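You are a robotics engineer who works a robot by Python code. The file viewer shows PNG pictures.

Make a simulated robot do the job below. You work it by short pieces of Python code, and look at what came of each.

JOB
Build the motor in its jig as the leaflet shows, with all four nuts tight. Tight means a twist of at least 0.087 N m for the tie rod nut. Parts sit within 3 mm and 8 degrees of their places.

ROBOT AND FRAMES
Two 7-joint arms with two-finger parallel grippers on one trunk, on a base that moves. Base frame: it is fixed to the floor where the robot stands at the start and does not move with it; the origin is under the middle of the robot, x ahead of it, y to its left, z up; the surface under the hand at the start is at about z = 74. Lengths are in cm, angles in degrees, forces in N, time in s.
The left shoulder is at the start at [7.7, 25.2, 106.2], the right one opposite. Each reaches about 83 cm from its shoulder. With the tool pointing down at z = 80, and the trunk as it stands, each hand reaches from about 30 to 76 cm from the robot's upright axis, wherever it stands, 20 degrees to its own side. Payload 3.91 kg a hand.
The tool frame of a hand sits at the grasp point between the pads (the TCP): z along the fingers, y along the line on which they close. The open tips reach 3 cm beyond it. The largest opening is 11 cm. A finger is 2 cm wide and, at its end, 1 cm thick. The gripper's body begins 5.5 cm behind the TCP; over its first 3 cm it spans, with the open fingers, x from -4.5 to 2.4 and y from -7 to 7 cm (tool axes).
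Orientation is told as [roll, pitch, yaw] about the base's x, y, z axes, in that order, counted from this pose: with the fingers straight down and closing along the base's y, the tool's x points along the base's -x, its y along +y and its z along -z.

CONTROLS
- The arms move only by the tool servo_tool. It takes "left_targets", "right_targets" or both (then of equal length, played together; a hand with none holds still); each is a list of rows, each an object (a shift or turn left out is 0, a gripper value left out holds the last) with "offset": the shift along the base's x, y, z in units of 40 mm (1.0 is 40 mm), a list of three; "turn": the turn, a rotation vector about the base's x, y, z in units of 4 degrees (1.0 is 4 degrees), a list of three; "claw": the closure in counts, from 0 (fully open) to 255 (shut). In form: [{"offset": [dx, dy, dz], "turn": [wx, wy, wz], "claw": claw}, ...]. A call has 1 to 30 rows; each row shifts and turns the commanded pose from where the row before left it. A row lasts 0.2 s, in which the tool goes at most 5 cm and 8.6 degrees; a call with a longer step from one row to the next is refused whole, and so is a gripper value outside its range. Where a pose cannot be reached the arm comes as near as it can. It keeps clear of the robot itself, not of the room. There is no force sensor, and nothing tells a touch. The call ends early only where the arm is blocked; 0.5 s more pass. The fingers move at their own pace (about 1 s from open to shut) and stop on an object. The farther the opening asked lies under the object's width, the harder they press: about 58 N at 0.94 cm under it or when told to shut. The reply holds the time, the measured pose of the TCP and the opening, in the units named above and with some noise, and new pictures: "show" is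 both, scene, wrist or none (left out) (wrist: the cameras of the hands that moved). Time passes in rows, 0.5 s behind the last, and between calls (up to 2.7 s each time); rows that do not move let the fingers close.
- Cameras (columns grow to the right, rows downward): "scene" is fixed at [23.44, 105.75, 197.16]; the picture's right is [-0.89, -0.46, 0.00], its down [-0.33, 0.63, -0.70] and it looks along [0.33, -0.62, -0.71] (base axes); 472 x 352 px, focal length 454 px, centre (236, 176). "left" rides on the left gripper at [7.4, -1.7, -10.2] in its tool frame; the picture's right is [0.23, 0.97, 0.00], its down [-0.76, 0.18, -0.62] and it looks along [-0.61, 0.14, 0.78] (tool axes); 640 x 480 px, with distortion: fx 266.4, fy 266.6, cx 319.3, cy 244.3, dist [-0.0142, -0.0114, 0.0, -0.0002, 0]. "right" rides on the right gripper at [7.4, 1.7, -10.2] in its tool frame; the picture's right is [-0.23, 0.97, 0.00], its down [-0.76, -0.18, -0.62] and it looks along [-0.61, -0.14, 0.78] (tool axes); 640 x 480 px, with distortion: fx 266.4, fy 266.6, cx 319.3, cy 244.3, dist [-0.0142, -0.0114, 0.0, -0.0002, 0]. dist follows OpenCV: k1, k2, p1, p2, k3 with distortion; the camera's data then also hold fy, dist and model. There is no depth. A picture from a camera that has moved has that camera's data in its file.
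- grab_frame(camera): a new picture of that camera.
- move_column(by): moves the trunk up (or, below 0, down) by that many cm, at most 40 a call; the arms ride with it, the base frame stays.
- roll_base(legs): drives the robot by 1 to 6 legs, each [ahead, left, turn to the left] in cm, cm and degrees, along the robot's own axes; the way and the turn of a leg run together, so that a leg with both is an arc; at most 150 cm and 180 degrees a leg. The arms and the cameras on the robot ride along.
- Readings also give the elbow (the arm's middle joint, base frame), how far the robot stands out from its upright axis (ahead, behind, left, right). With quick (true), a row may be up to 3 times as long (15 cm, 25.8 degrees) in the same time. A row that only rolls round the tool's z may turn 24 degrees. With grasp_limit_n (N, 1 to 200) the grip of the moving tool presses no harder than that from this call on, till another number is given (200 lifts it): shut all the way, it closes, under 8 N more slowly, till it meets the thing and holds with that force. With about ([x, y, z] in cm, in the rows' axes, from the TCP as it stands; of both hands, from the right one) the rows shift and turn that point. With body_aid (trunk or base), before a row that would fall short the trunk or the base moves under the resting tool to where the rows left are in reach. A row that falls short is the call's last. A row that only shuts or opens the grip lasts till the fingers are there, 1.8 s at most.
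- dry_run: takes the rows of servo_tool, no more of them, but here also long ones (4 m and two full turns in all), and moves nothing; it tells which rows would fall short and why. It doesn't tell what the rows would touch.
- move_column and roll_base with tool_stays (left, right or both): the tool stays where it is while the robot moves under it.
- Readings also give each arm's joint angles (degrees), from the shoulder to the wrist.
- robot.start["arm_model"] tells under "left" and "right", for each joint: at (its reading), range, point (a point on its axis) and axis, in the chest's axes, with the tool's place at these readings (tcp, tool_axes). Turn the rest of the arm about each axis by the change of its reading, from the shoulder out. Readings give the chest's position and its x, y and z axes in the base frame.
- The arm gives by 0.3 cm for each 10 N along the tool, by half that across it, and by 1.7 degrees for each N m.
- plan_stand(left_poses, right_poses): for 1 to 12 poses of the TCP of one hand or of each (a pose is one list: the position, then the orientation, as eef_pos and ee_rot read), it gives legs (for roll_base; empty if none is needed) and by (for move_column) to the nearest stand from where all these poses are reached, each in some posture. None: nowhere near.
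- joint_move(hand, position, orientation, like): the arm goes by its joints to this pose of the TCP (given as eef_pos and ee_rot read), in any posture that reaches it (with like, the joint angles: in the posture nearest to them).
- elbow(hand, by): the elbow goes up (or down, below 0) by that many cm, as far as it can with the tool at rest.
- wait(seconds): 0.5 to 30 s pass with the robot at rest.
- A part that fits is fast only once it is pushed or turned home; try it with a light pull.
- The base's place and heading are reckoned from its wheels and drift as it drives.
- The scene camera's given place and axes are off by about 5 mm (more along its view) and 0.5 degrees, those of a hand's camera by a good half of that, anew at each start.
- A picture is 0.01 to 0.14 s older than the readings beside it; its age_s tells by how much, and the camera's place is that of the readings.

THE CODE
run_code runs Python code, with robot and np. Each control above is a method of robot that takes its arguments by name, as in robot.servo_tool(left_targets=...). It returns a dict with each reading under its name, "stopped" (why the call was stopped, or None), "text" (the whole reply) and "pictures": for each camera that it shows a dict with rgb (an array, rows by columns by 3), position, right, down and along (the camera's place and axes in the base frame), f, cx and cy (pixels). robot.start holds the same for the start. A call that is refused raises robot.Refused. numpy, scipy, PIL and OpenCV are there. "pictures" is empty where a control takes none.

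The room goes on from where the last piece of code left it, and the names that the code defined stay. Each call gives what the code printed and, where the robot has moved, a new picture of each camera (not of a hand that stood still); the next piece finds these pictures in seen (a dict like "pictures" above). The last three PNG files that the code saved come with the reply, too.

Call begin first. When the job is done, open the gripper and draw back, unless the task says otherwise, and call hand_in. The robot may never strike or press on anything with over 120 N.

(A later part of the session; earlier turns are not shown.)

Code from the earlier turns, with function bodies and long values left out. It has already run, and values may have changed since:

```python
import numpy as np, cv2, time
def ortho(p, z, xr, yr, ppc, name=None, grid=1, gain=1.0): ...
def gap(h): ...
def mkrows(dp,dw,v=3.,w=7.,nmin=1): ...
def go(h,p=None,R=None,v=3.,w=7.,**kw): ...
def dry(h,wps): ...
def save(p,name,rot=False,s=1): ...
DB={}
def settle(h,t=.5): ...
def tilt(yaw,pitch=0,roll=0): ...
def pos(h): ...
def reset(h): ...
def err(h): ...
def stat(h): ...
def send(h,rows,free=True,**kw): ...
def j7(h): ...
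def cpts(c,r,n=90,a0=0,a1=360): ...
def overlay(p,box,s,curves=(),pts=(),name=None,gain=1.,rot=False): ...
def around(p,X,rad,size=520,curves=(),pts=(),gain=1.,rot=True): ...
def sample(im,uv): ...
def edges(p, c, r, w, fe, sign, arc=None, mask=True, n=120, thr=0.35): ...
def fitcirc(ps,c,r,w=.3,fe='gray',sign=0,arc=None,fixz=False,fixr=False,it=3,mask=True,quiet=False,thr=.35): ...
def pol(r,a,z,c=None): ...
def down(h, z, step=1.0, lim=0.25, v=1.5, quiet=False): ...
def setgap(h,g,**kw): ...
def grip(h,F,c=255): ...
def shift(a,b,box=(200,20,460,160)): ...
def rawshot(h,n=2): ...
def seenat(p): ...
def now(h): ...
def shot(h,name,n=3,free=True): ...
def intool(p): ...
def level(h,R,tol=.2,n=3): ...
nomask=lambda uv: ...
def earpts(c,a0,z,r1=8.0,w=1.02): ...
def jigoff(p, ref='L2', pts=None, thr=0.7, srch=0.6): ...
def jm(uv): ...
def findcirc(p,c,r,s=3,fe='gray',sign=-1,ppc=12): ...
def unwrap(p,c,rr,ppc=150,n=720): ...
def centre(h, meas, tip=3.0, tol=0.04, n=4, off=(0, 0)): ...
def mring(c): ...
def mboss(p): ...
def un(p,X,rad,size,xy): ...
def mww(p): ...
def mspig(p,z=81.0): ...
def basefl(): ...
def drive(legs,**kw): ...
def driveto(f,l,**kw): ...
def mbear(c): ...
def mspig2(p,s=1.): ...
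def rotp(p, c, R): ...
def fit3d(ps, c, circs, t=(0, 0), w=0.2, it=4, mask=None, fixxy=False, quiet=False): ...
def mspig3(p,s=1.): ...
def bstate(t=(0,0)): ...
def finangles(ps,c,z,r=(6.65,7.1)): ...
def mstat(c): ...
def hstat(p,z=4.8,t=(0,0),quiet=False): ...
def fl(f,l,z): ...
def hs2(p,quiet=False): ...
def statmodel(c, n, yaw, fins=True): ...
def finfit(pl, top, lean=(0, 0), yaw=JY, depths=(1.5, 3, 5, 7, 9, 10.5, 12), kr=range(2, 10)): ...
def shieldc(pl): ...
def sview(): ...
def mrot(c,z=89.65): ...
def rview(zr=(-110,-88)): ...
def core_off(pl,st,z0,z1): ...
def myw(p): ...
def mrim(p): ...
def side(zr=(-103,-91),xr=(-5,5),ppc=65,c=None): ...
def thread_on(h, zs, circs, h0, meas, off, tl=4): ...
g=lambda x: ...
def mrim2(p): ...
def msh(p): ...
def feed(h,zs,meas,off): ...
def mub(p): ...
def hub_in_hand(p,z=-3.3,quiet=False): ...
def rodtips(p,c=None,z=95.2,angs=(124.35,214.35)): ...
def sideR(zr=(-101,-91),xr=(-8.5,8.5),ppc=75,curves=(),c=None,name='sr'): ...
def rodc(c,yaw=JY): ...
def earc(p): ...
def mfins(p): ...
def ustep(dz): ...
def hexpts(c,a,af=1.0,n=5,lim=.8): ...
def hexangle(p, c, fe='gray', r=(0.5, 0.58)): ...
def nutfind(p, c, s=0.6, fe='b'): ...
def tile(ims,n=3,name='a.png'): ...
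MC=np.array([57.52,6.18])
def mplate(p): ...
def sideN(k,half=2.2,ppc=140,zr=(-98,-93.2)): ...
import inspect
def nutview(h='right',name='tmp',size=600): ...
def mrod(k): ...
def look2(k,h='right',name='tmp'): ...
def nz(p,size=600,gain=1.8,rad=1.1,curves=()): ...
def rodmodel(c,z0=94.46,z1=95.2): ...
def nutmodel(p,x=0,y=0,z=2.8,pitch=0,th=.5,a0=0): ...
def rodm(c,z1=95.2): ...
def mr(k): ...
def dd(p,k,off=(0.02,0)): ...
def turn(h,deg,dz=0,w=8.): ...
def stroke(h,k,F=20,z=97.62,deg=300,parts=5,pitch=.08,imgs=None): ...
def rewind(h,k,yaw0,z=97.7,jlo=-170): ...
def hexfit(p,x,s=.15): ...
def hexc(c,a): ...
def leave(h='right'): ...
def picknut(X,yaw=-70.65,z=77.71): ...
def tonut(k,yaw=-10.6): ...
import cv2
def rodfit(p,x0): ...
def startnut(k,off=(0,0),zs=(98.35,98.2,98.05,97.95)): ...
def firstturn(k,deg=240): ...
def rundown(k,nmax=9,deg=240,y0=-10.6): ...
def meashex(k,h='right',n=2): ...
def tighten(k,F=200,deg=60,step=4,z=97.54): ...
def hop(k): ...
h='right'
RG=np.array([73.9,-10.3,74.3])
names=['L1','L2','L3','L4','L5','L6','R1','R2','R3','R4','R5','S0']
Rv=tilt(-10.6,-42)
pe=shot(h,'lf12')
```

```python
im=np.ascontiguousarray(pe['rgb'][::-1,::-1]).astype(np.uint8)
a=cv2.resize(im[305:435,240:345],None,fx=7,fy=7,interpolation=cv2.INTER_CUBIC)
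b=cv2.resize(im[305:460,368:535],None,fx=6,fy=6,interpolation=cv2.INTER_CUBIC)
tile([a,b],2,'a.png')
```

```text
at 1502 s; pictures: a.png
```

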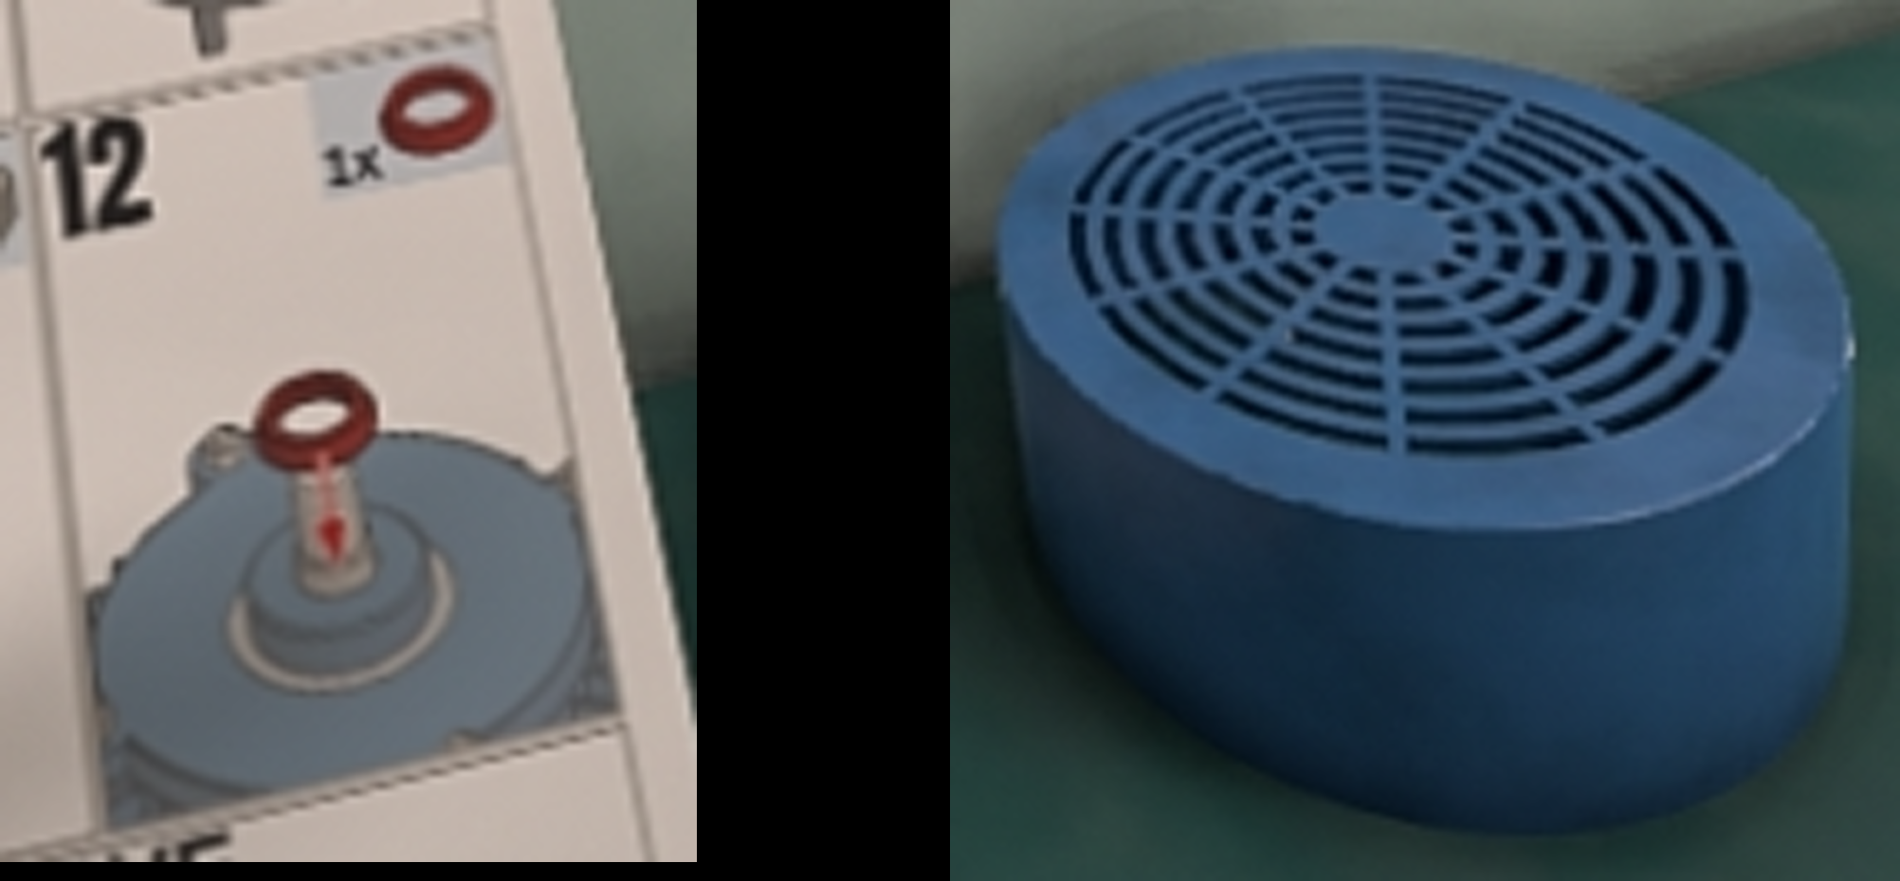

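```python
go(h,(71,-11,97),tilt(-10.6)); setgap(h,4.6)
go(h,(73.9,-10.3,88),tilt(-10.6)); go(h,(73.9,-10.3,80),v=2); settle(h); level(h,tilt(-10.6),.2)
def mring(p,c=None):
    c=RG if c is None else c
    x=fitcirc([p],(*c[:2],74.66),.97,.3,'red',1,fixz=True,fixr=True,mask=nomask,quiet=True); return np.r_[x[:2],74.66]
p=shot(h,'tmp'); x=mring(p); print(x,p['tcp']); stat(h)
tile([around(p,x,2.6,size=600,curves=[cpts(x,.97,30),cpts(x,1.4,40),cpts((*x[:2],74.1),1.6,40)])],1,'a.png')
```

```text
[ 73.91 -10.2   74.66] [ 73.99 -10.28  79.95]
right est [ 73.96 -10.29  79.99] [  0.3   0.3 -10.5] err [ 0.06 -0.01 -0.02] [ 0.  -0.1 -0.1] gap 4.67 j [ 117.   17.  -95.   52.  -89.   82. -144.] t 1508.9
at 1509 s; pictures: scene, right, a.png
```

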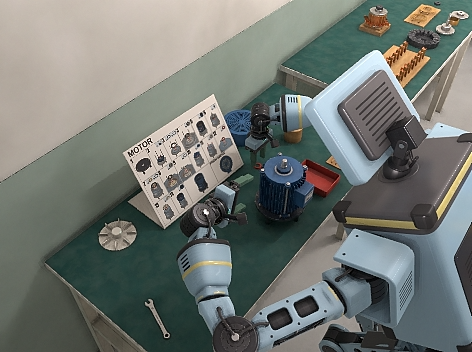

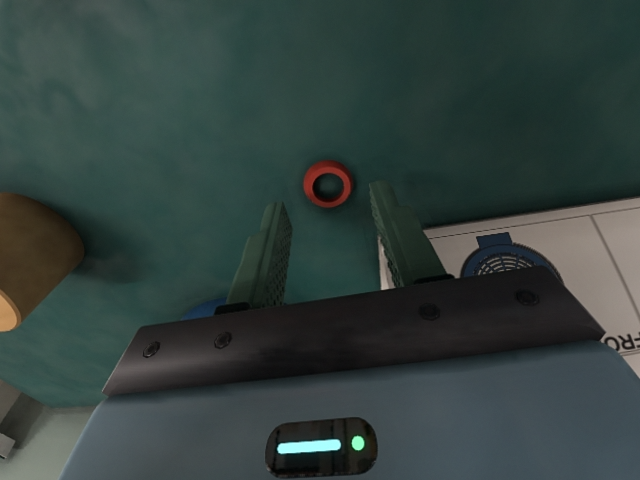

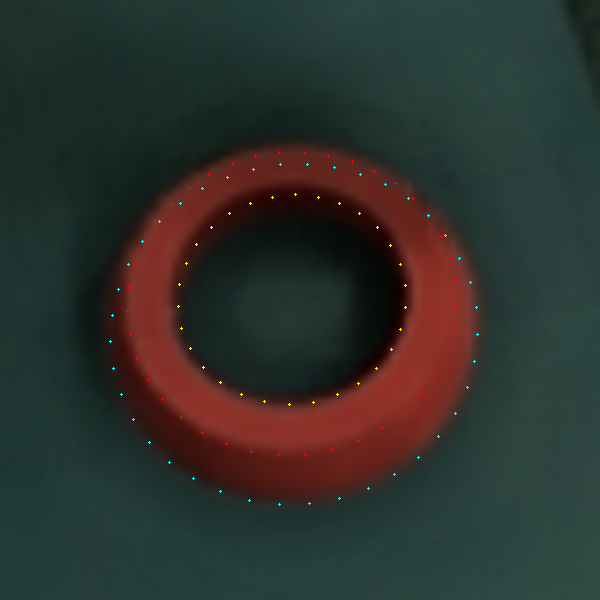

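```python
def mring(p,c=None,z=74.68):
    c=RG if c is None else c
    x=fitcirc([p],(*c[:2],z),1.02,.2,'red',1,fixz=True,fixr=True,mask=nomask,quiet=True); return np.r_[x[:2],z]
RG=x.copy()
down(h,77.7,step=.8,lim=.3)
p,x=centre(h,mring,tip=2.7,tol=.05,n=4); RG=x.copy()
for z in (77.35,77.2,77.1,77.0,76.9):
    send(h,mkrows((0,0,z-pos(h)[2]),(0,0,0),v=.4),free=False)
    p=shot(h,'tmp',free=False); e=p['tcp']-pos(h); x=mring(p); print(z,p['tcp'].round(2),e.round(2),'in tool',(p['R'].T@(x-p['tcp'])).round(2))
    if e[2]>.12: break
tile([around(p,x,2.6,size=600,curves=[cpts(x,1.02,30),cpts(x,1.4,40),cpts((*x[:2],74.1),1.6,40)])],1,'a.png')
```

```text
z 79.19 [ 0.08 -0.09  0.03] [-0.1  0.1 -0.1]
z 78.39 [ 0.06 -0.11 -0.  ] [-0.1 -0.  -0.1]
z 77.70 [ 0.06 -0.03 -0.03] [-0.1 -0.  -0.1]
  tcp [ 74.   -10.31  77.68] [  0.2   0.2 -10.6] target [ 73.95 -10.26  74.68] d [-0.04  0.04]
77.35 [ 74.04 -10.31  77.33] [ 0.06 -0.01 -0.02] in tool [0.05 0.05 2.65]
77.2 [ 73.98 -10.24  77.15] [ 0.01  0.06 -0.05] in tool [0.02 0.05 2.47]
77.1 [ 73.97 -10.23  77.16] [-0.    0.07  0.06] in tool [0.03 0.04 2.48]
77.0 [ 74.08 -10.3   77.02] [ 0.1  -0.    0.02] in tool [0.08 0.01 2.34]
76.9 [ 74.08 -10.3   77.02] [0.1  0.   0.12] in tool [0.08 0.01 2.34]
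at 1513 s; pictures: scene, right, a.png
```

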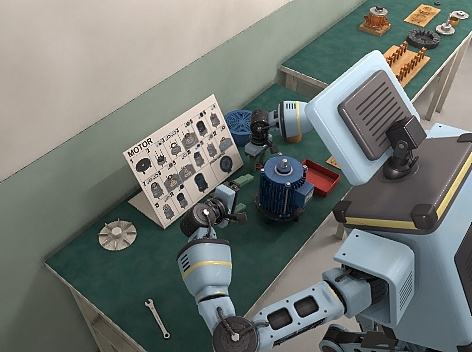

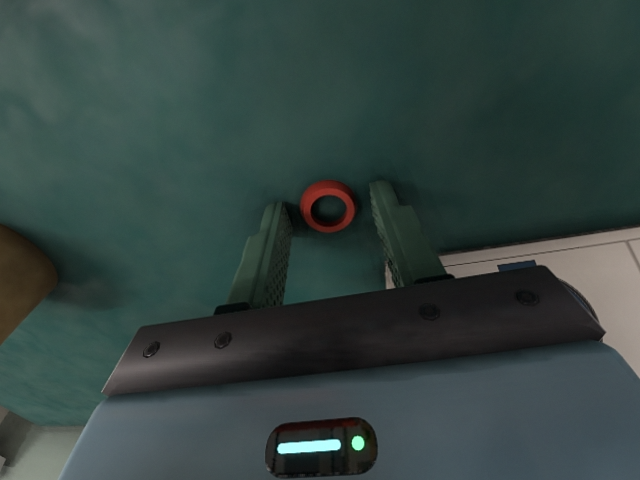

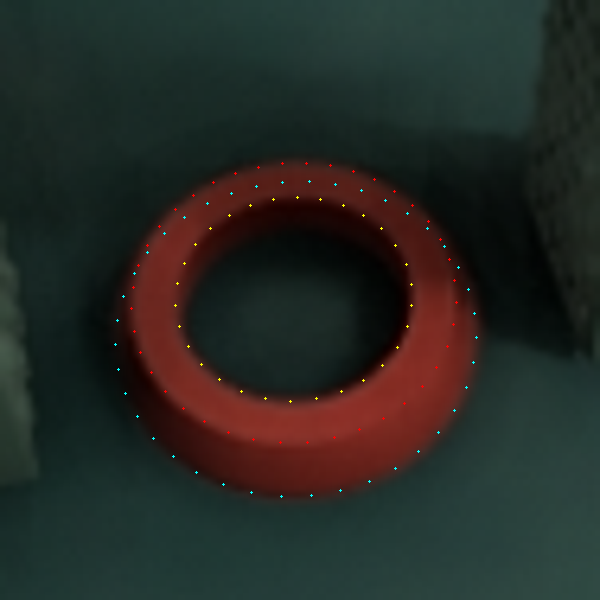

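```python
send(h,mkrows((-.04,0,.13),(0,0,0)),free=False); p0=shot(h,'vg0',free=False); print(p0['tcp'])
grip(h,10); p1=shot(h,'vg1'); print(p1['tcp'])
send(h,mkrows((0,0,1.0),(0,0,0),v=.25)); settle(h); p2=shot(h,'vg2'); print(p2['tcp'],gap(h))
def ringv(p,zt=2.36,size=500):
    X=p['tcp']+p['R']@np.array([0,0,zt]); x=mring(p,X,X[2]); print('in tool',(p['R'].T@(x-p['tcp'])).round(2))
    return around(p,X,2.4,size=size,gain=1.3,curves=[cpts(x,1.02,30),cpts(x,1.4,40),cpts(x-[0,0,.58],1.6,40)])
tile([ringv(q) for q in (p0,p1,p2)],3,'a.png')
```

```text
[ 74.07 -10.3   77.02]
grip gap 3.13
[ 74.03 -10.3   77.02]
[ 73.99 -10.37  77.99] 3.13
in tool [0.07 0.01 2.36]
in tool [0.06 0.   2.36]
in tool [ 0.06 -0.    2.36]
at 1517 s; pictures: scene, right, a.png
```

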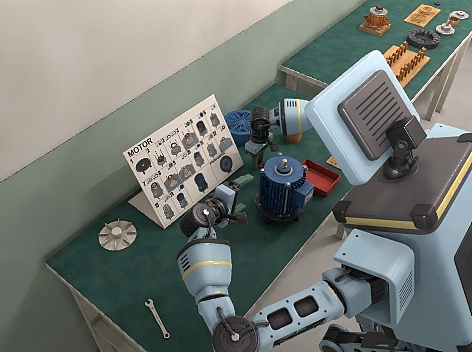

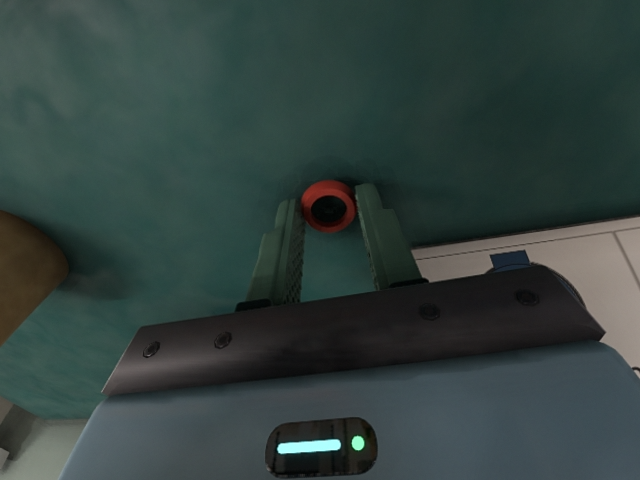

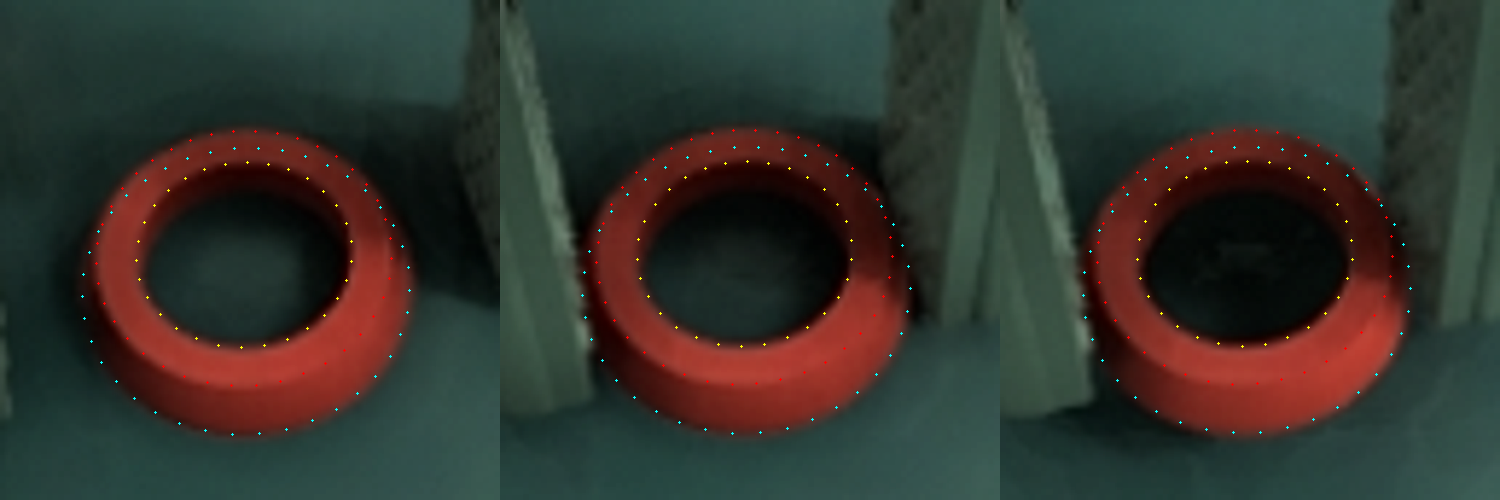

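```python
go(h,(73,-10.3,92),v=2); go(h,(68,-8,106),v=2); go(h,(*MC,107.5),tilt(-10.6),v=2); settle(h); level(h,tilt(-10.6),.2)
p=shot(h,'vp0'); c=mplate(p); stat(h)
sh=fitcirc([p],(*c[:2],98.45),.78,.2,'r',-1,fixz=True,mask=nomask,quiet=True); print(c,sh)
hub=fitcirc([p],(*c[:2],95.7),2.35,.2,'gray',-1,fixz=True,mask=nomask,quiet=True); print(hub)
tile([around(p,np.r_[MC,97],4,size=700,curves=[cpts(sh[:3],sh[3],30),cpts((*sh[:2],96.45),1.0,30),cpts((*c[:2],95.7),2.35,50)]),ringv(p),side()],3,'a.png')
```

```text
right est [ 57.56   6.17 107.57] [ -0.1  -0.1 -10.6] err [ 0.06 -0.06  0.03] [0.1 0.1 0. ] gap 3.13 j [ 146.   17.  -84.   88.  -68.  103. -104.] t 1523.8
[57.57  6.16 94.4   6.4 ] [57.53  6.14 98.45  0.75]
[57.58  6.17 95.7   2.42]
in tool [0.07 0.01 2.36]
at 1524 s; pictures: scene, right, a.png
```

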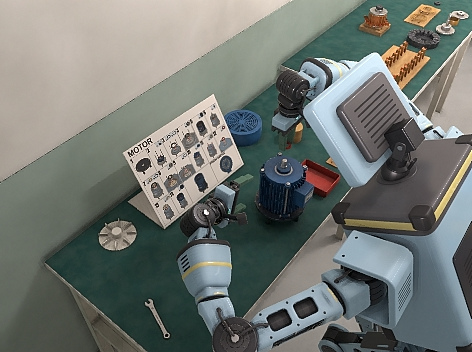

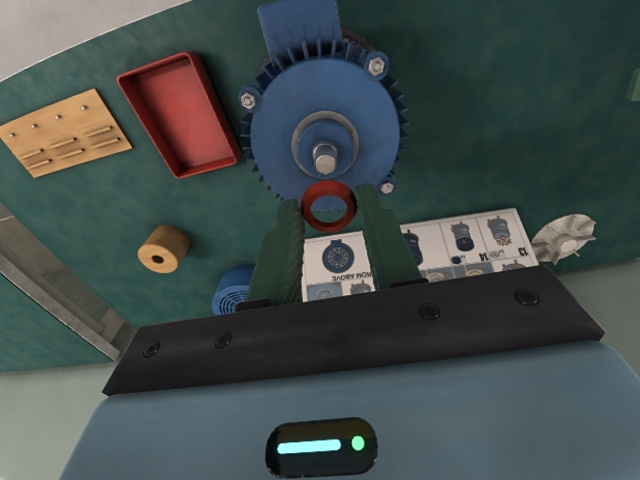

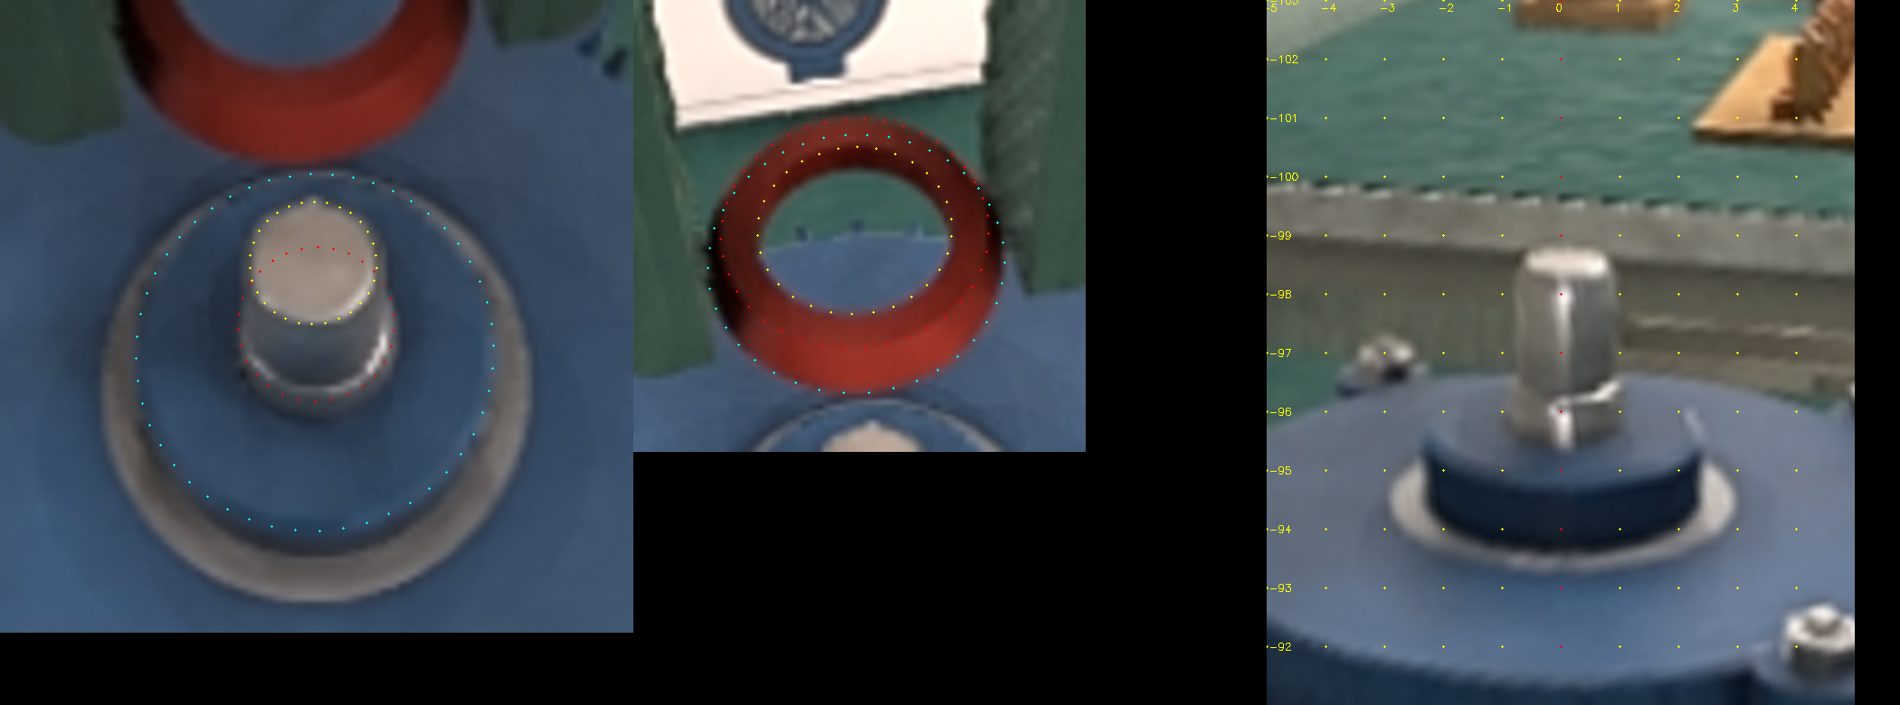

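```python
SB=np.array([-.04,-.02])
def mshaft(p): return mplate(p)[:2]+SB
OFF=(.06,0)
def dsh(p,off): return mshaft(p)-(p['tcp']+p['R']@np.array([off[0],off[1],2.8]))[:2]
go(h,(*MC,102.0),v=1.5); p,x=centre(h,mshaft,tip=2.8,tol=.05,n=5,off=OFF)
ims=[]
for z in (101.3,100.6,99.9,99.6):
    d=dsh(p,OFF); send(h,mkrows((*(d*.7),z-pos(h)[2]),(0,0,0),v=.35),free=False)
    p=shot(h,'tmp',free=False); print(z,p['tcp'].round(2),'d',dsh(p,OFF).round(2),err(h).round(2),round(gap(h),2)); ims.append(ringv(p,size=380))
    if p['tcp'][2]-z>.18: break
tile(ims+[side(zr=(-100,-94),xr=(-3,3),ppc=63)],5,'a.png')
```

```text
tcp [ 57.59   6.2  101.95] [ -0.   -0.1 -10.5] target [57.58  6.16] d [ 0.05 -0.05]
  tcp [ 57.51   6.17 101.95] [ -0.   -0.  -10.6] target [57.48  6.15] d [ 0.03 -0.03]
101.3 [ 57.5    6.08 101.28] d [-0.    0.06] [-0.07 -0.05 -0.06] 3.13
in tool [0.07 0.01 2.36]
100.6 [ 57.5    6.13 100.53] d [0.07 0.11] [-0.1  -0.13 -0.06] 3.13
in tool [0.06 0.01 2.36]
99.9 [57.53  6.22 99.94] d [-0.02 -0.05] [-0.06 -0.08  0.04] 3.13
in tool [ 0.07 -0.    2.36]
99.6 [57.67  6.2  99.59] d [-0.01 -0.07] [ 0.12 -0.07  0.05] 3.13
in tool [ 0.08 -0.01  2.36]
at 1529 s; pictures: scene, right, a.png
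```

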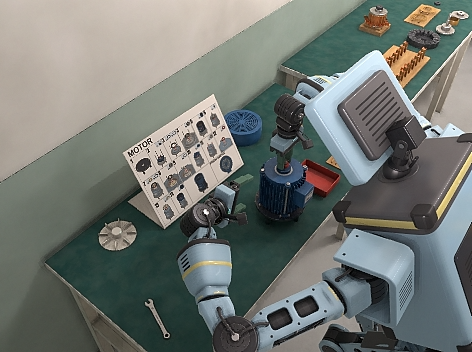

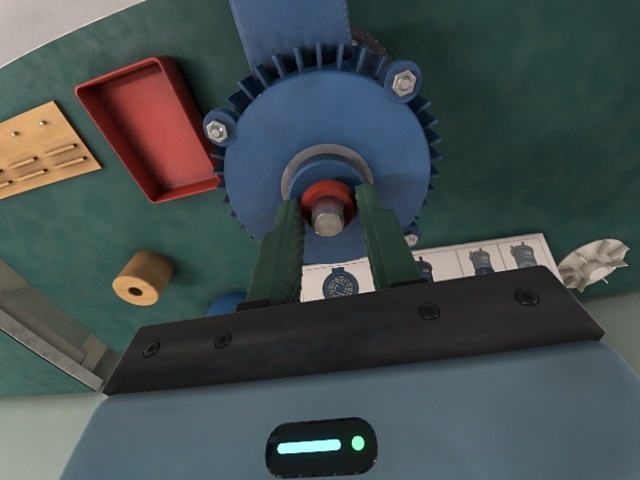

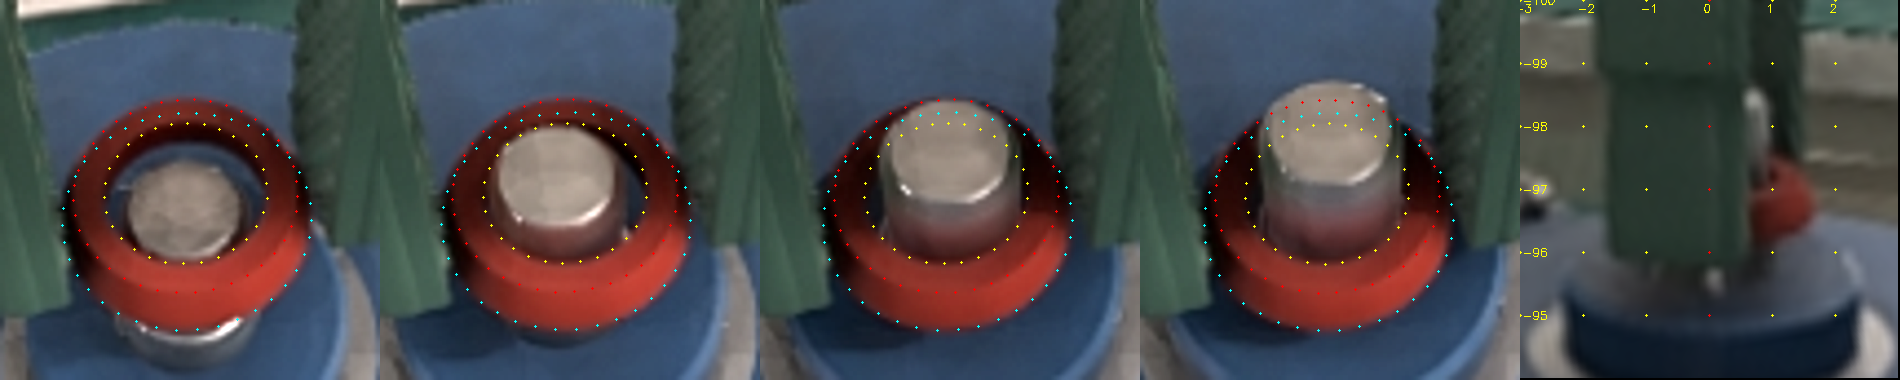

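```python
ims=[]
for z in (99.4,99.2,99.0,98.8,98.65,98.5):
    d=dsh(p,OFF); send(h,mkrows((*(d*.6),z-pos(h)[2]),(0,0,0),v=.35),free=False)
    p=shot(h,'tmp',free=False); print(z,p['tcp'].round(2),'d',dsh(p,OFF).round(2),err(h).round(2),round(gap(h),2)); ims.append(ringv(p,size=380))
    if p['tcp'][2]-z>.18 or abs(gap(h)-3.13)>.1: break
tile(ims+[side(zr=(-100,-94),xr=(-3,3),ppc=63)],4,'a.png')
```

```text
99.4 [57.56  6.19 99.27] d [-0.05  0.  ] [-0.11  0.01 -0.1 ] 3.13
in tool [0.07 0.   2.36]
99.2 [57.53  6.22 99.24] d [ 0.   -0.04] [-0.05  0.07  0.01] 3.13
in tool [0.07 0.   2.36]
99.0 [57.61  6.16 99.  ] d [-0.03  0.04] [ 0.02 -0.03 -0.04] 3.13
in tool [0.09 0.01 2.36]
98.8 [57.66  6.17 98.79] d [-0.03  0.03] [ 0.1  -0.06  0.06] 3.13
in tool [0.06 0.01 2.36]
98.65 [57.6   6.22 98.62] d [-0.03  0.02] [ 0.06 -0.02  0.  ] 3.13
in tool [0.05 0.01 2.36]
98.5 [57.58  6.21 98.62] d [-0.02  0.03] [ 0.07 -0.05  0.15] 3.13
in tool [0.06 0.01 2.36]
at 1531 s; pictures: scene, right, a.png
```

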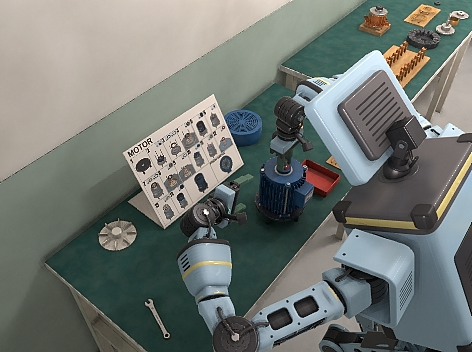

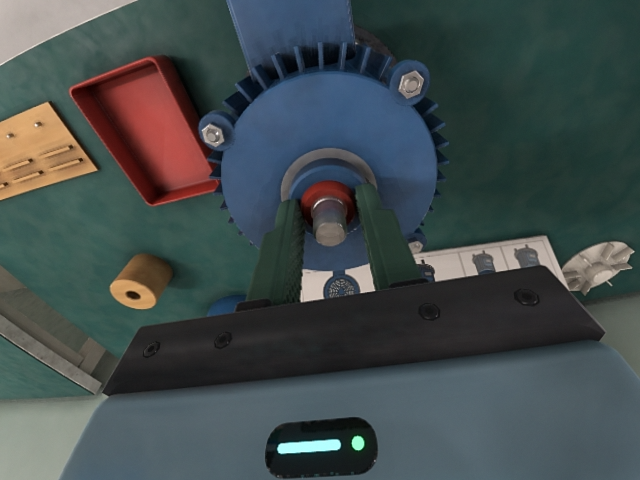

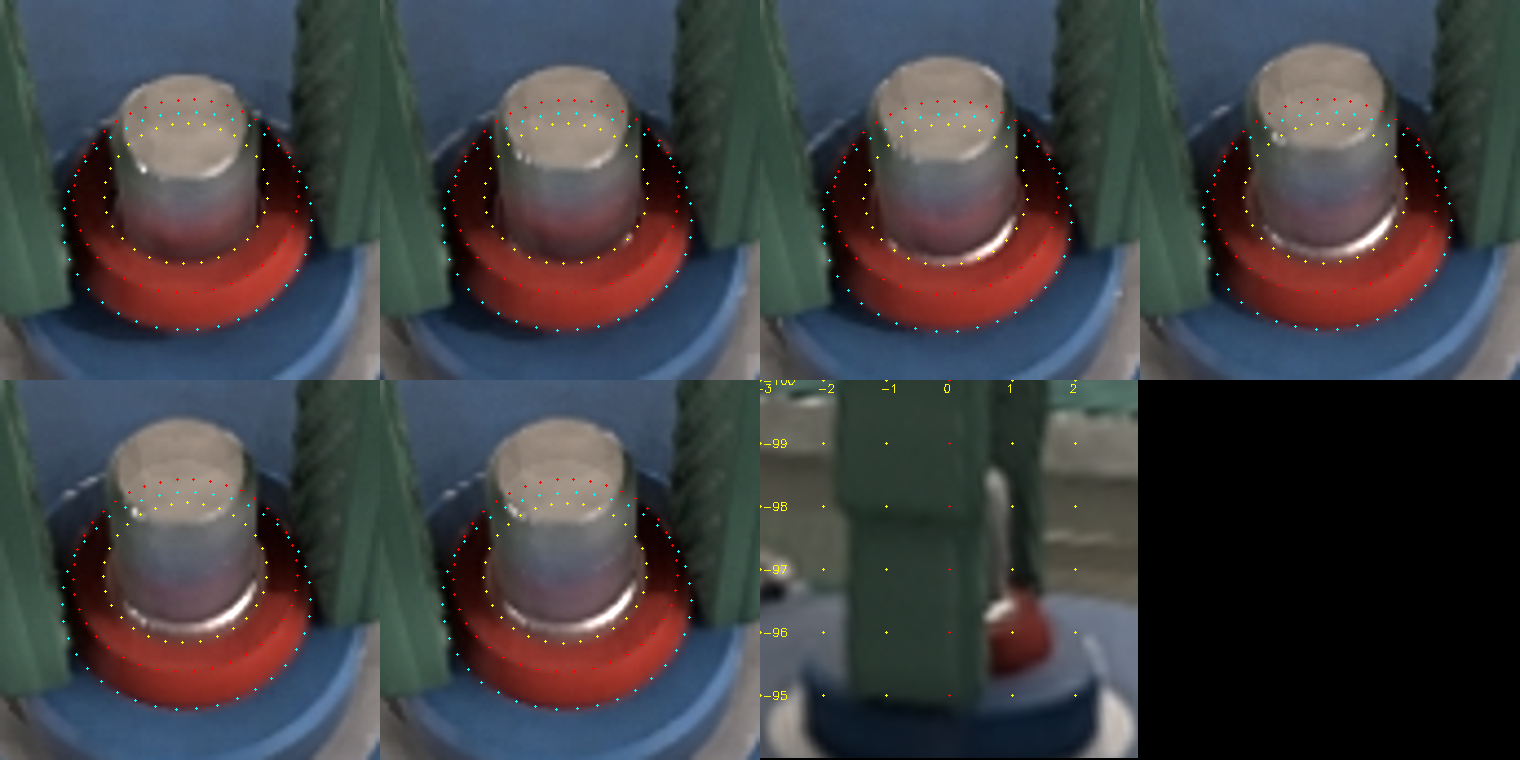

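```python
send(h,mkrows((0,0,.1),(0,0,0)),free=False)
setgap(h,4.2,grasp_limit_n=200); settle(h); reset(h)
send(h,mkrows((0,0,99.9-pos(h)[2]),(0,0,0),v=.5)); p,x=centre(h,mshaft,tip=2.8,tol=.05,n=4)
setgap(h,2.25); settle(h); print(gap(h))
for z in (99.5,99.3,99.1,98.95):
    send(h,mkrows((0,0,z-pos(h)[2]),(0,0,0),v=.35),free=False)
    p=shot(h,'tmp',free=False); print(z,p['tcp'].round(2),'d',dsh(p,(0,0)).round(2),err(h).round(2),round(gap(h),2))
    if p['tcp'][2]-z>.3: break
a=around(p,np.r_[MC,96.3],3,size=500)
send(h,mkrows((0,0,.4),(0,0,0)),free=False); setgap(h,5); settle(h); reset(h)
go(h,(*MC,105),v=1.5); settle(h); p=shot(h,'vp1')
c=mplate(p); x=fitcirc([p],(*c[:2],95.7),1.6,.25,'red',-1,fixz=True,mask=nomask,quiet=True); print(c,x)
tile([a,around(p,np.r_[MC,96.3],3,size=500,curves=[cpts((*c[:2],95.7),1.6,40),cpts((*c[:2],96.3),1.4,40)]),side(zr=(-99.5,-93.5),xr=(-3.5,3.5),ppc=84)],3,'a.png')
```

```text
tcp [57.43  6.16 99.75] [ -0.   -0.1 -10.7] target [57.49  6.2 ] d [0.06 0.04]
  tcp [57.51  6.25 99.77] [ -0.   -0.2 -10.7] target [57.49  6.24] d [-0.03 -0.01]
2.24
99.5 [57.59  6.29 99.4 ] d [-0.03 -0.02] [-0.    0.   -0.15] 2.24
99.3 [57.46  6.28 99.26] d [-0.02 -0.04] [-0.09 -0.04  0.  ] 2.22
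99.1 [57.46  6.28 99.25] d [-0.01 -0.05] [-0.09 -0.04  0.19] 2.23
98.95 [57.47  6.22 99.24] d [-0.   -0.04] [-0.1  -0.04  0.34] 2.23
[57.46  6.24 94.4   6.4 ] [57.5   6.17 95.7   1.63]
at 1541 s; pictures: scene, right, a.png
```

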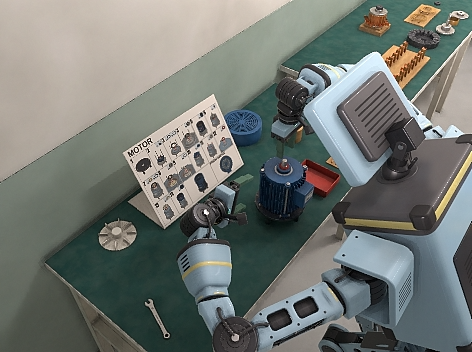

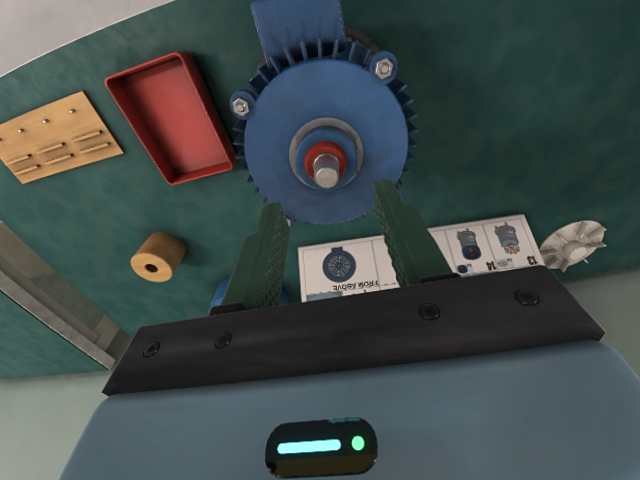

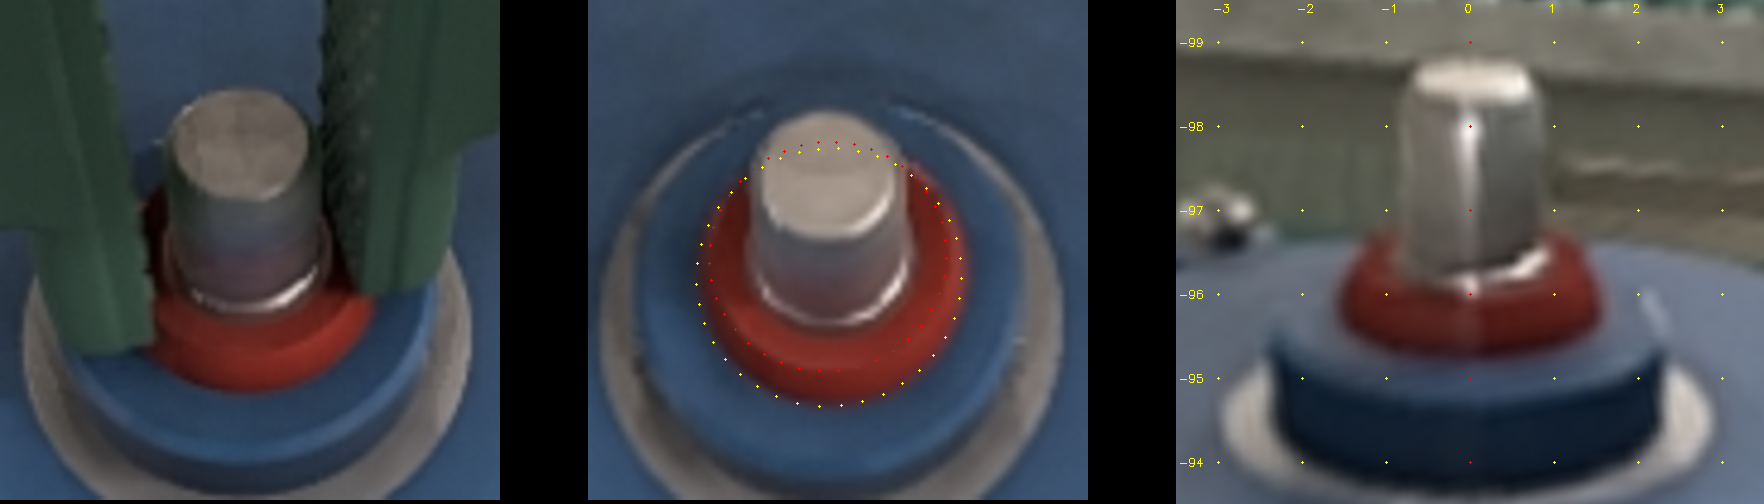

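```python
go('right',(52,-8,110),tilt(-10.6),v=3)
reset('left'); stat('left')
go('left',(60,34,108),v=2); go('left',(58,42,108),tilt(-10.5),v=2); settle('left'); stat('left')
print(basefl()); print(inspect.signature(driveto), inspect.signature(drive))
r=robot.plan_stand(left_poses=[[101,42,80,0,0,-10.5],[101,42,95,0,0,-10.5]]); print(r['text'])
pl=shot('left','F0')
r=robot.wait(seconds=.5); print(r['text'])
```

```text
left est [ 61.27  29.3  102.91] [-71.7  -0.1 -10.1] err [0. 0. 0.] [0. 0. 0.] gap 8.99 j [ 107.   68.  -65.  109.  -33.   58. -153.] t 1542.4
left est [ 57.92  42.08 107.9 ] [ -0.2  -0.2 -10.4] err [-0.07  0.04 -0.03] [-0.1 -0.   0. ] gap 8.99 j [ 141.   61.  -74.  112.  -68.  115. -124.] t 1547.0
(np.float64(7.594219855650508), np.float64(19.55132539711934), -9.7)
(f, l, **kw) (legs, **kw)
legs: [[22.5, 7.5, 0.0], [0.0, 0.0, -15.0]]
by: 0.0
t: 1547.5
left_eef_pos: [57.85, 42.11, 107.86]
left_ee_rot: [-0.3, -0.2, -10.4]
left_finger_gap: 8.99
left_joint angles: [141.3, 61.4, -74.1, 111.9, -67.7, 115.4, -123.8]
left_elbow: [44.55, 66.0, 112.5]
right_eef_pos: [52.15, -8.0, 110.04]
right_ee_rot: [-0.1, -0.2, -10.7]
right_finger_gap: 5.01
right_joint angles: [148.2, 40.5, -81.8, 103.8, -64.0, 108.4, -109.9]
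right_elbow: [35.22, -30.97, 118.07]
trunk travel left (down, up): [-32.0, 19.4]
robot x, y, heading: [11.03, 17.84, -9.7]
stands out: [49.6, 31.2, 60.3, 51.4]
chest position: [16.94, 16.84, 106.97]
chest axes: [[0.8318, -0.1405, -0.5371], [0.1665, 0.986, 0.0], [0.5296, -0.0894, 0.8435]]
at 1547 s; pictures: scene, right, left
```

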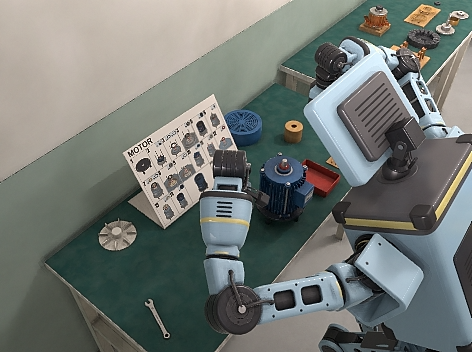

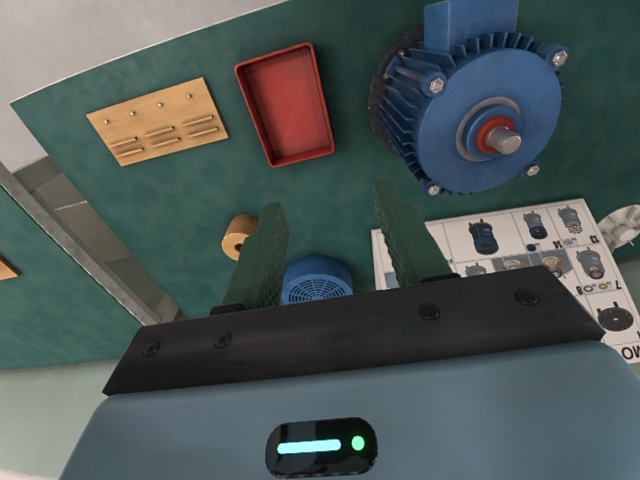

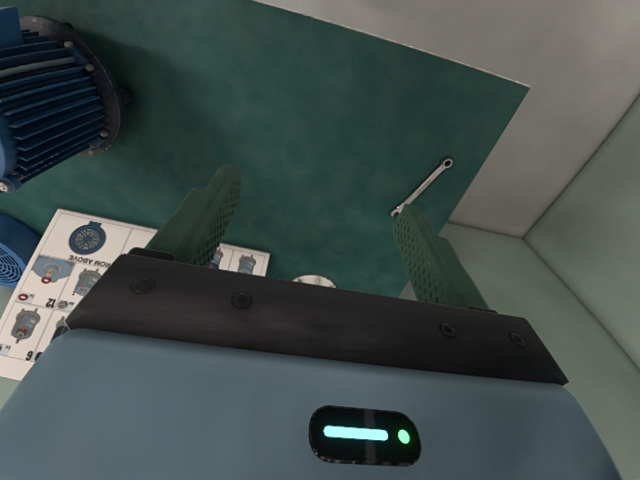

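```python
driveto(22,38); reset('left'); reset('right'); print(basefl()); stat('left'); stat('right')
h='left'
FAN=np.array([101,42,75.])
print(dry(h,[((90,47,100),tilt(-10.5)),((96,44,92),tilt(-10.5)),((101,42,85),tilt(-10.5)),((101,42,78),tilt(-10.5))])['text'])
```

```text
base [28.16, 33.5, -9.3] [21.6 38.1 -9.3] [49.7, 31.2, 60.2, 51.5]
(np.float64(21.583568093014023), np.float64(38.07079180125135), -9.3)
left est [ 74.86  58.07 107.96] [  0.    0.1 -10.1] err [0. 0. 0.] [0. 0. 0.] gap 8.99 j [ 141.   61.  -74.  112.  -68.  116. -124.] t 1550.3
right est [ 69.42   7.91 110.04] [ -0.   -0.2 -10.3] err [0. 0. 0.] [0. 0. 0.] gap 5.01 j [ 148.   40.  -82.  104.  -64.  108. -110.] t 1550.3
every row is in reach
every row is in reach
at 1550 s; pictures: scene, right, left
```

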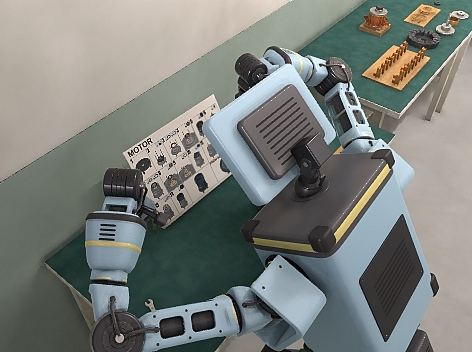

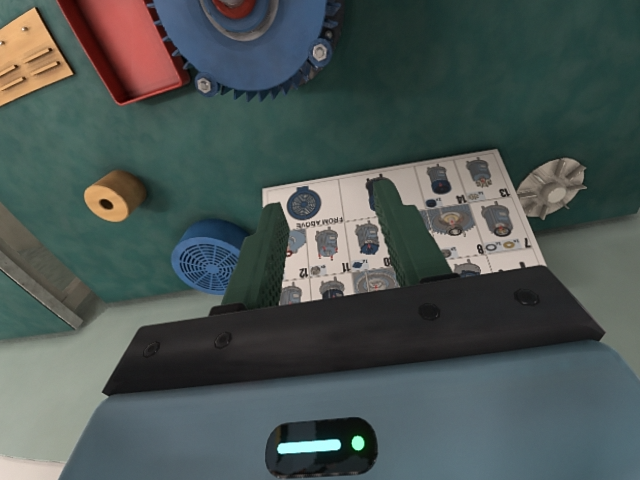

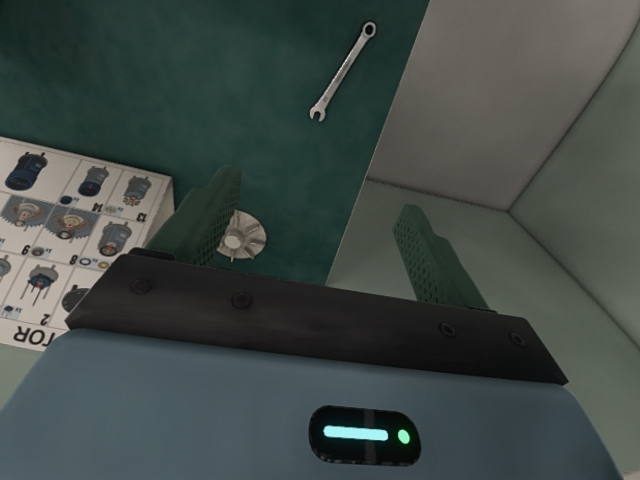

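```python
setgap(h,10.5)
P=[]
for i,(q,R_) in enumerate([((90,48,98),tilt(-10.5)),((96,47,88),tilt(-10.5)),((101,45,90),tilt(-10.5))]):
    go(h,q,R_,v=2.5); settle(h); P.append(shot(h,'F%d'%(i+1)))
tile([ortho(P[0],74.3,(90,112),(28,54),24),ortho(P[1],74.3,(90,112),(28,54),24),ortho(P[2],74.3,(90,112),(28,54),24)],3,'a.png')
tile([around(q,FAN,7.5,size=630) for q in P],3,'b.png')
```

```text
at 1558 s; pictures: scene, left, a.png, b.png
```

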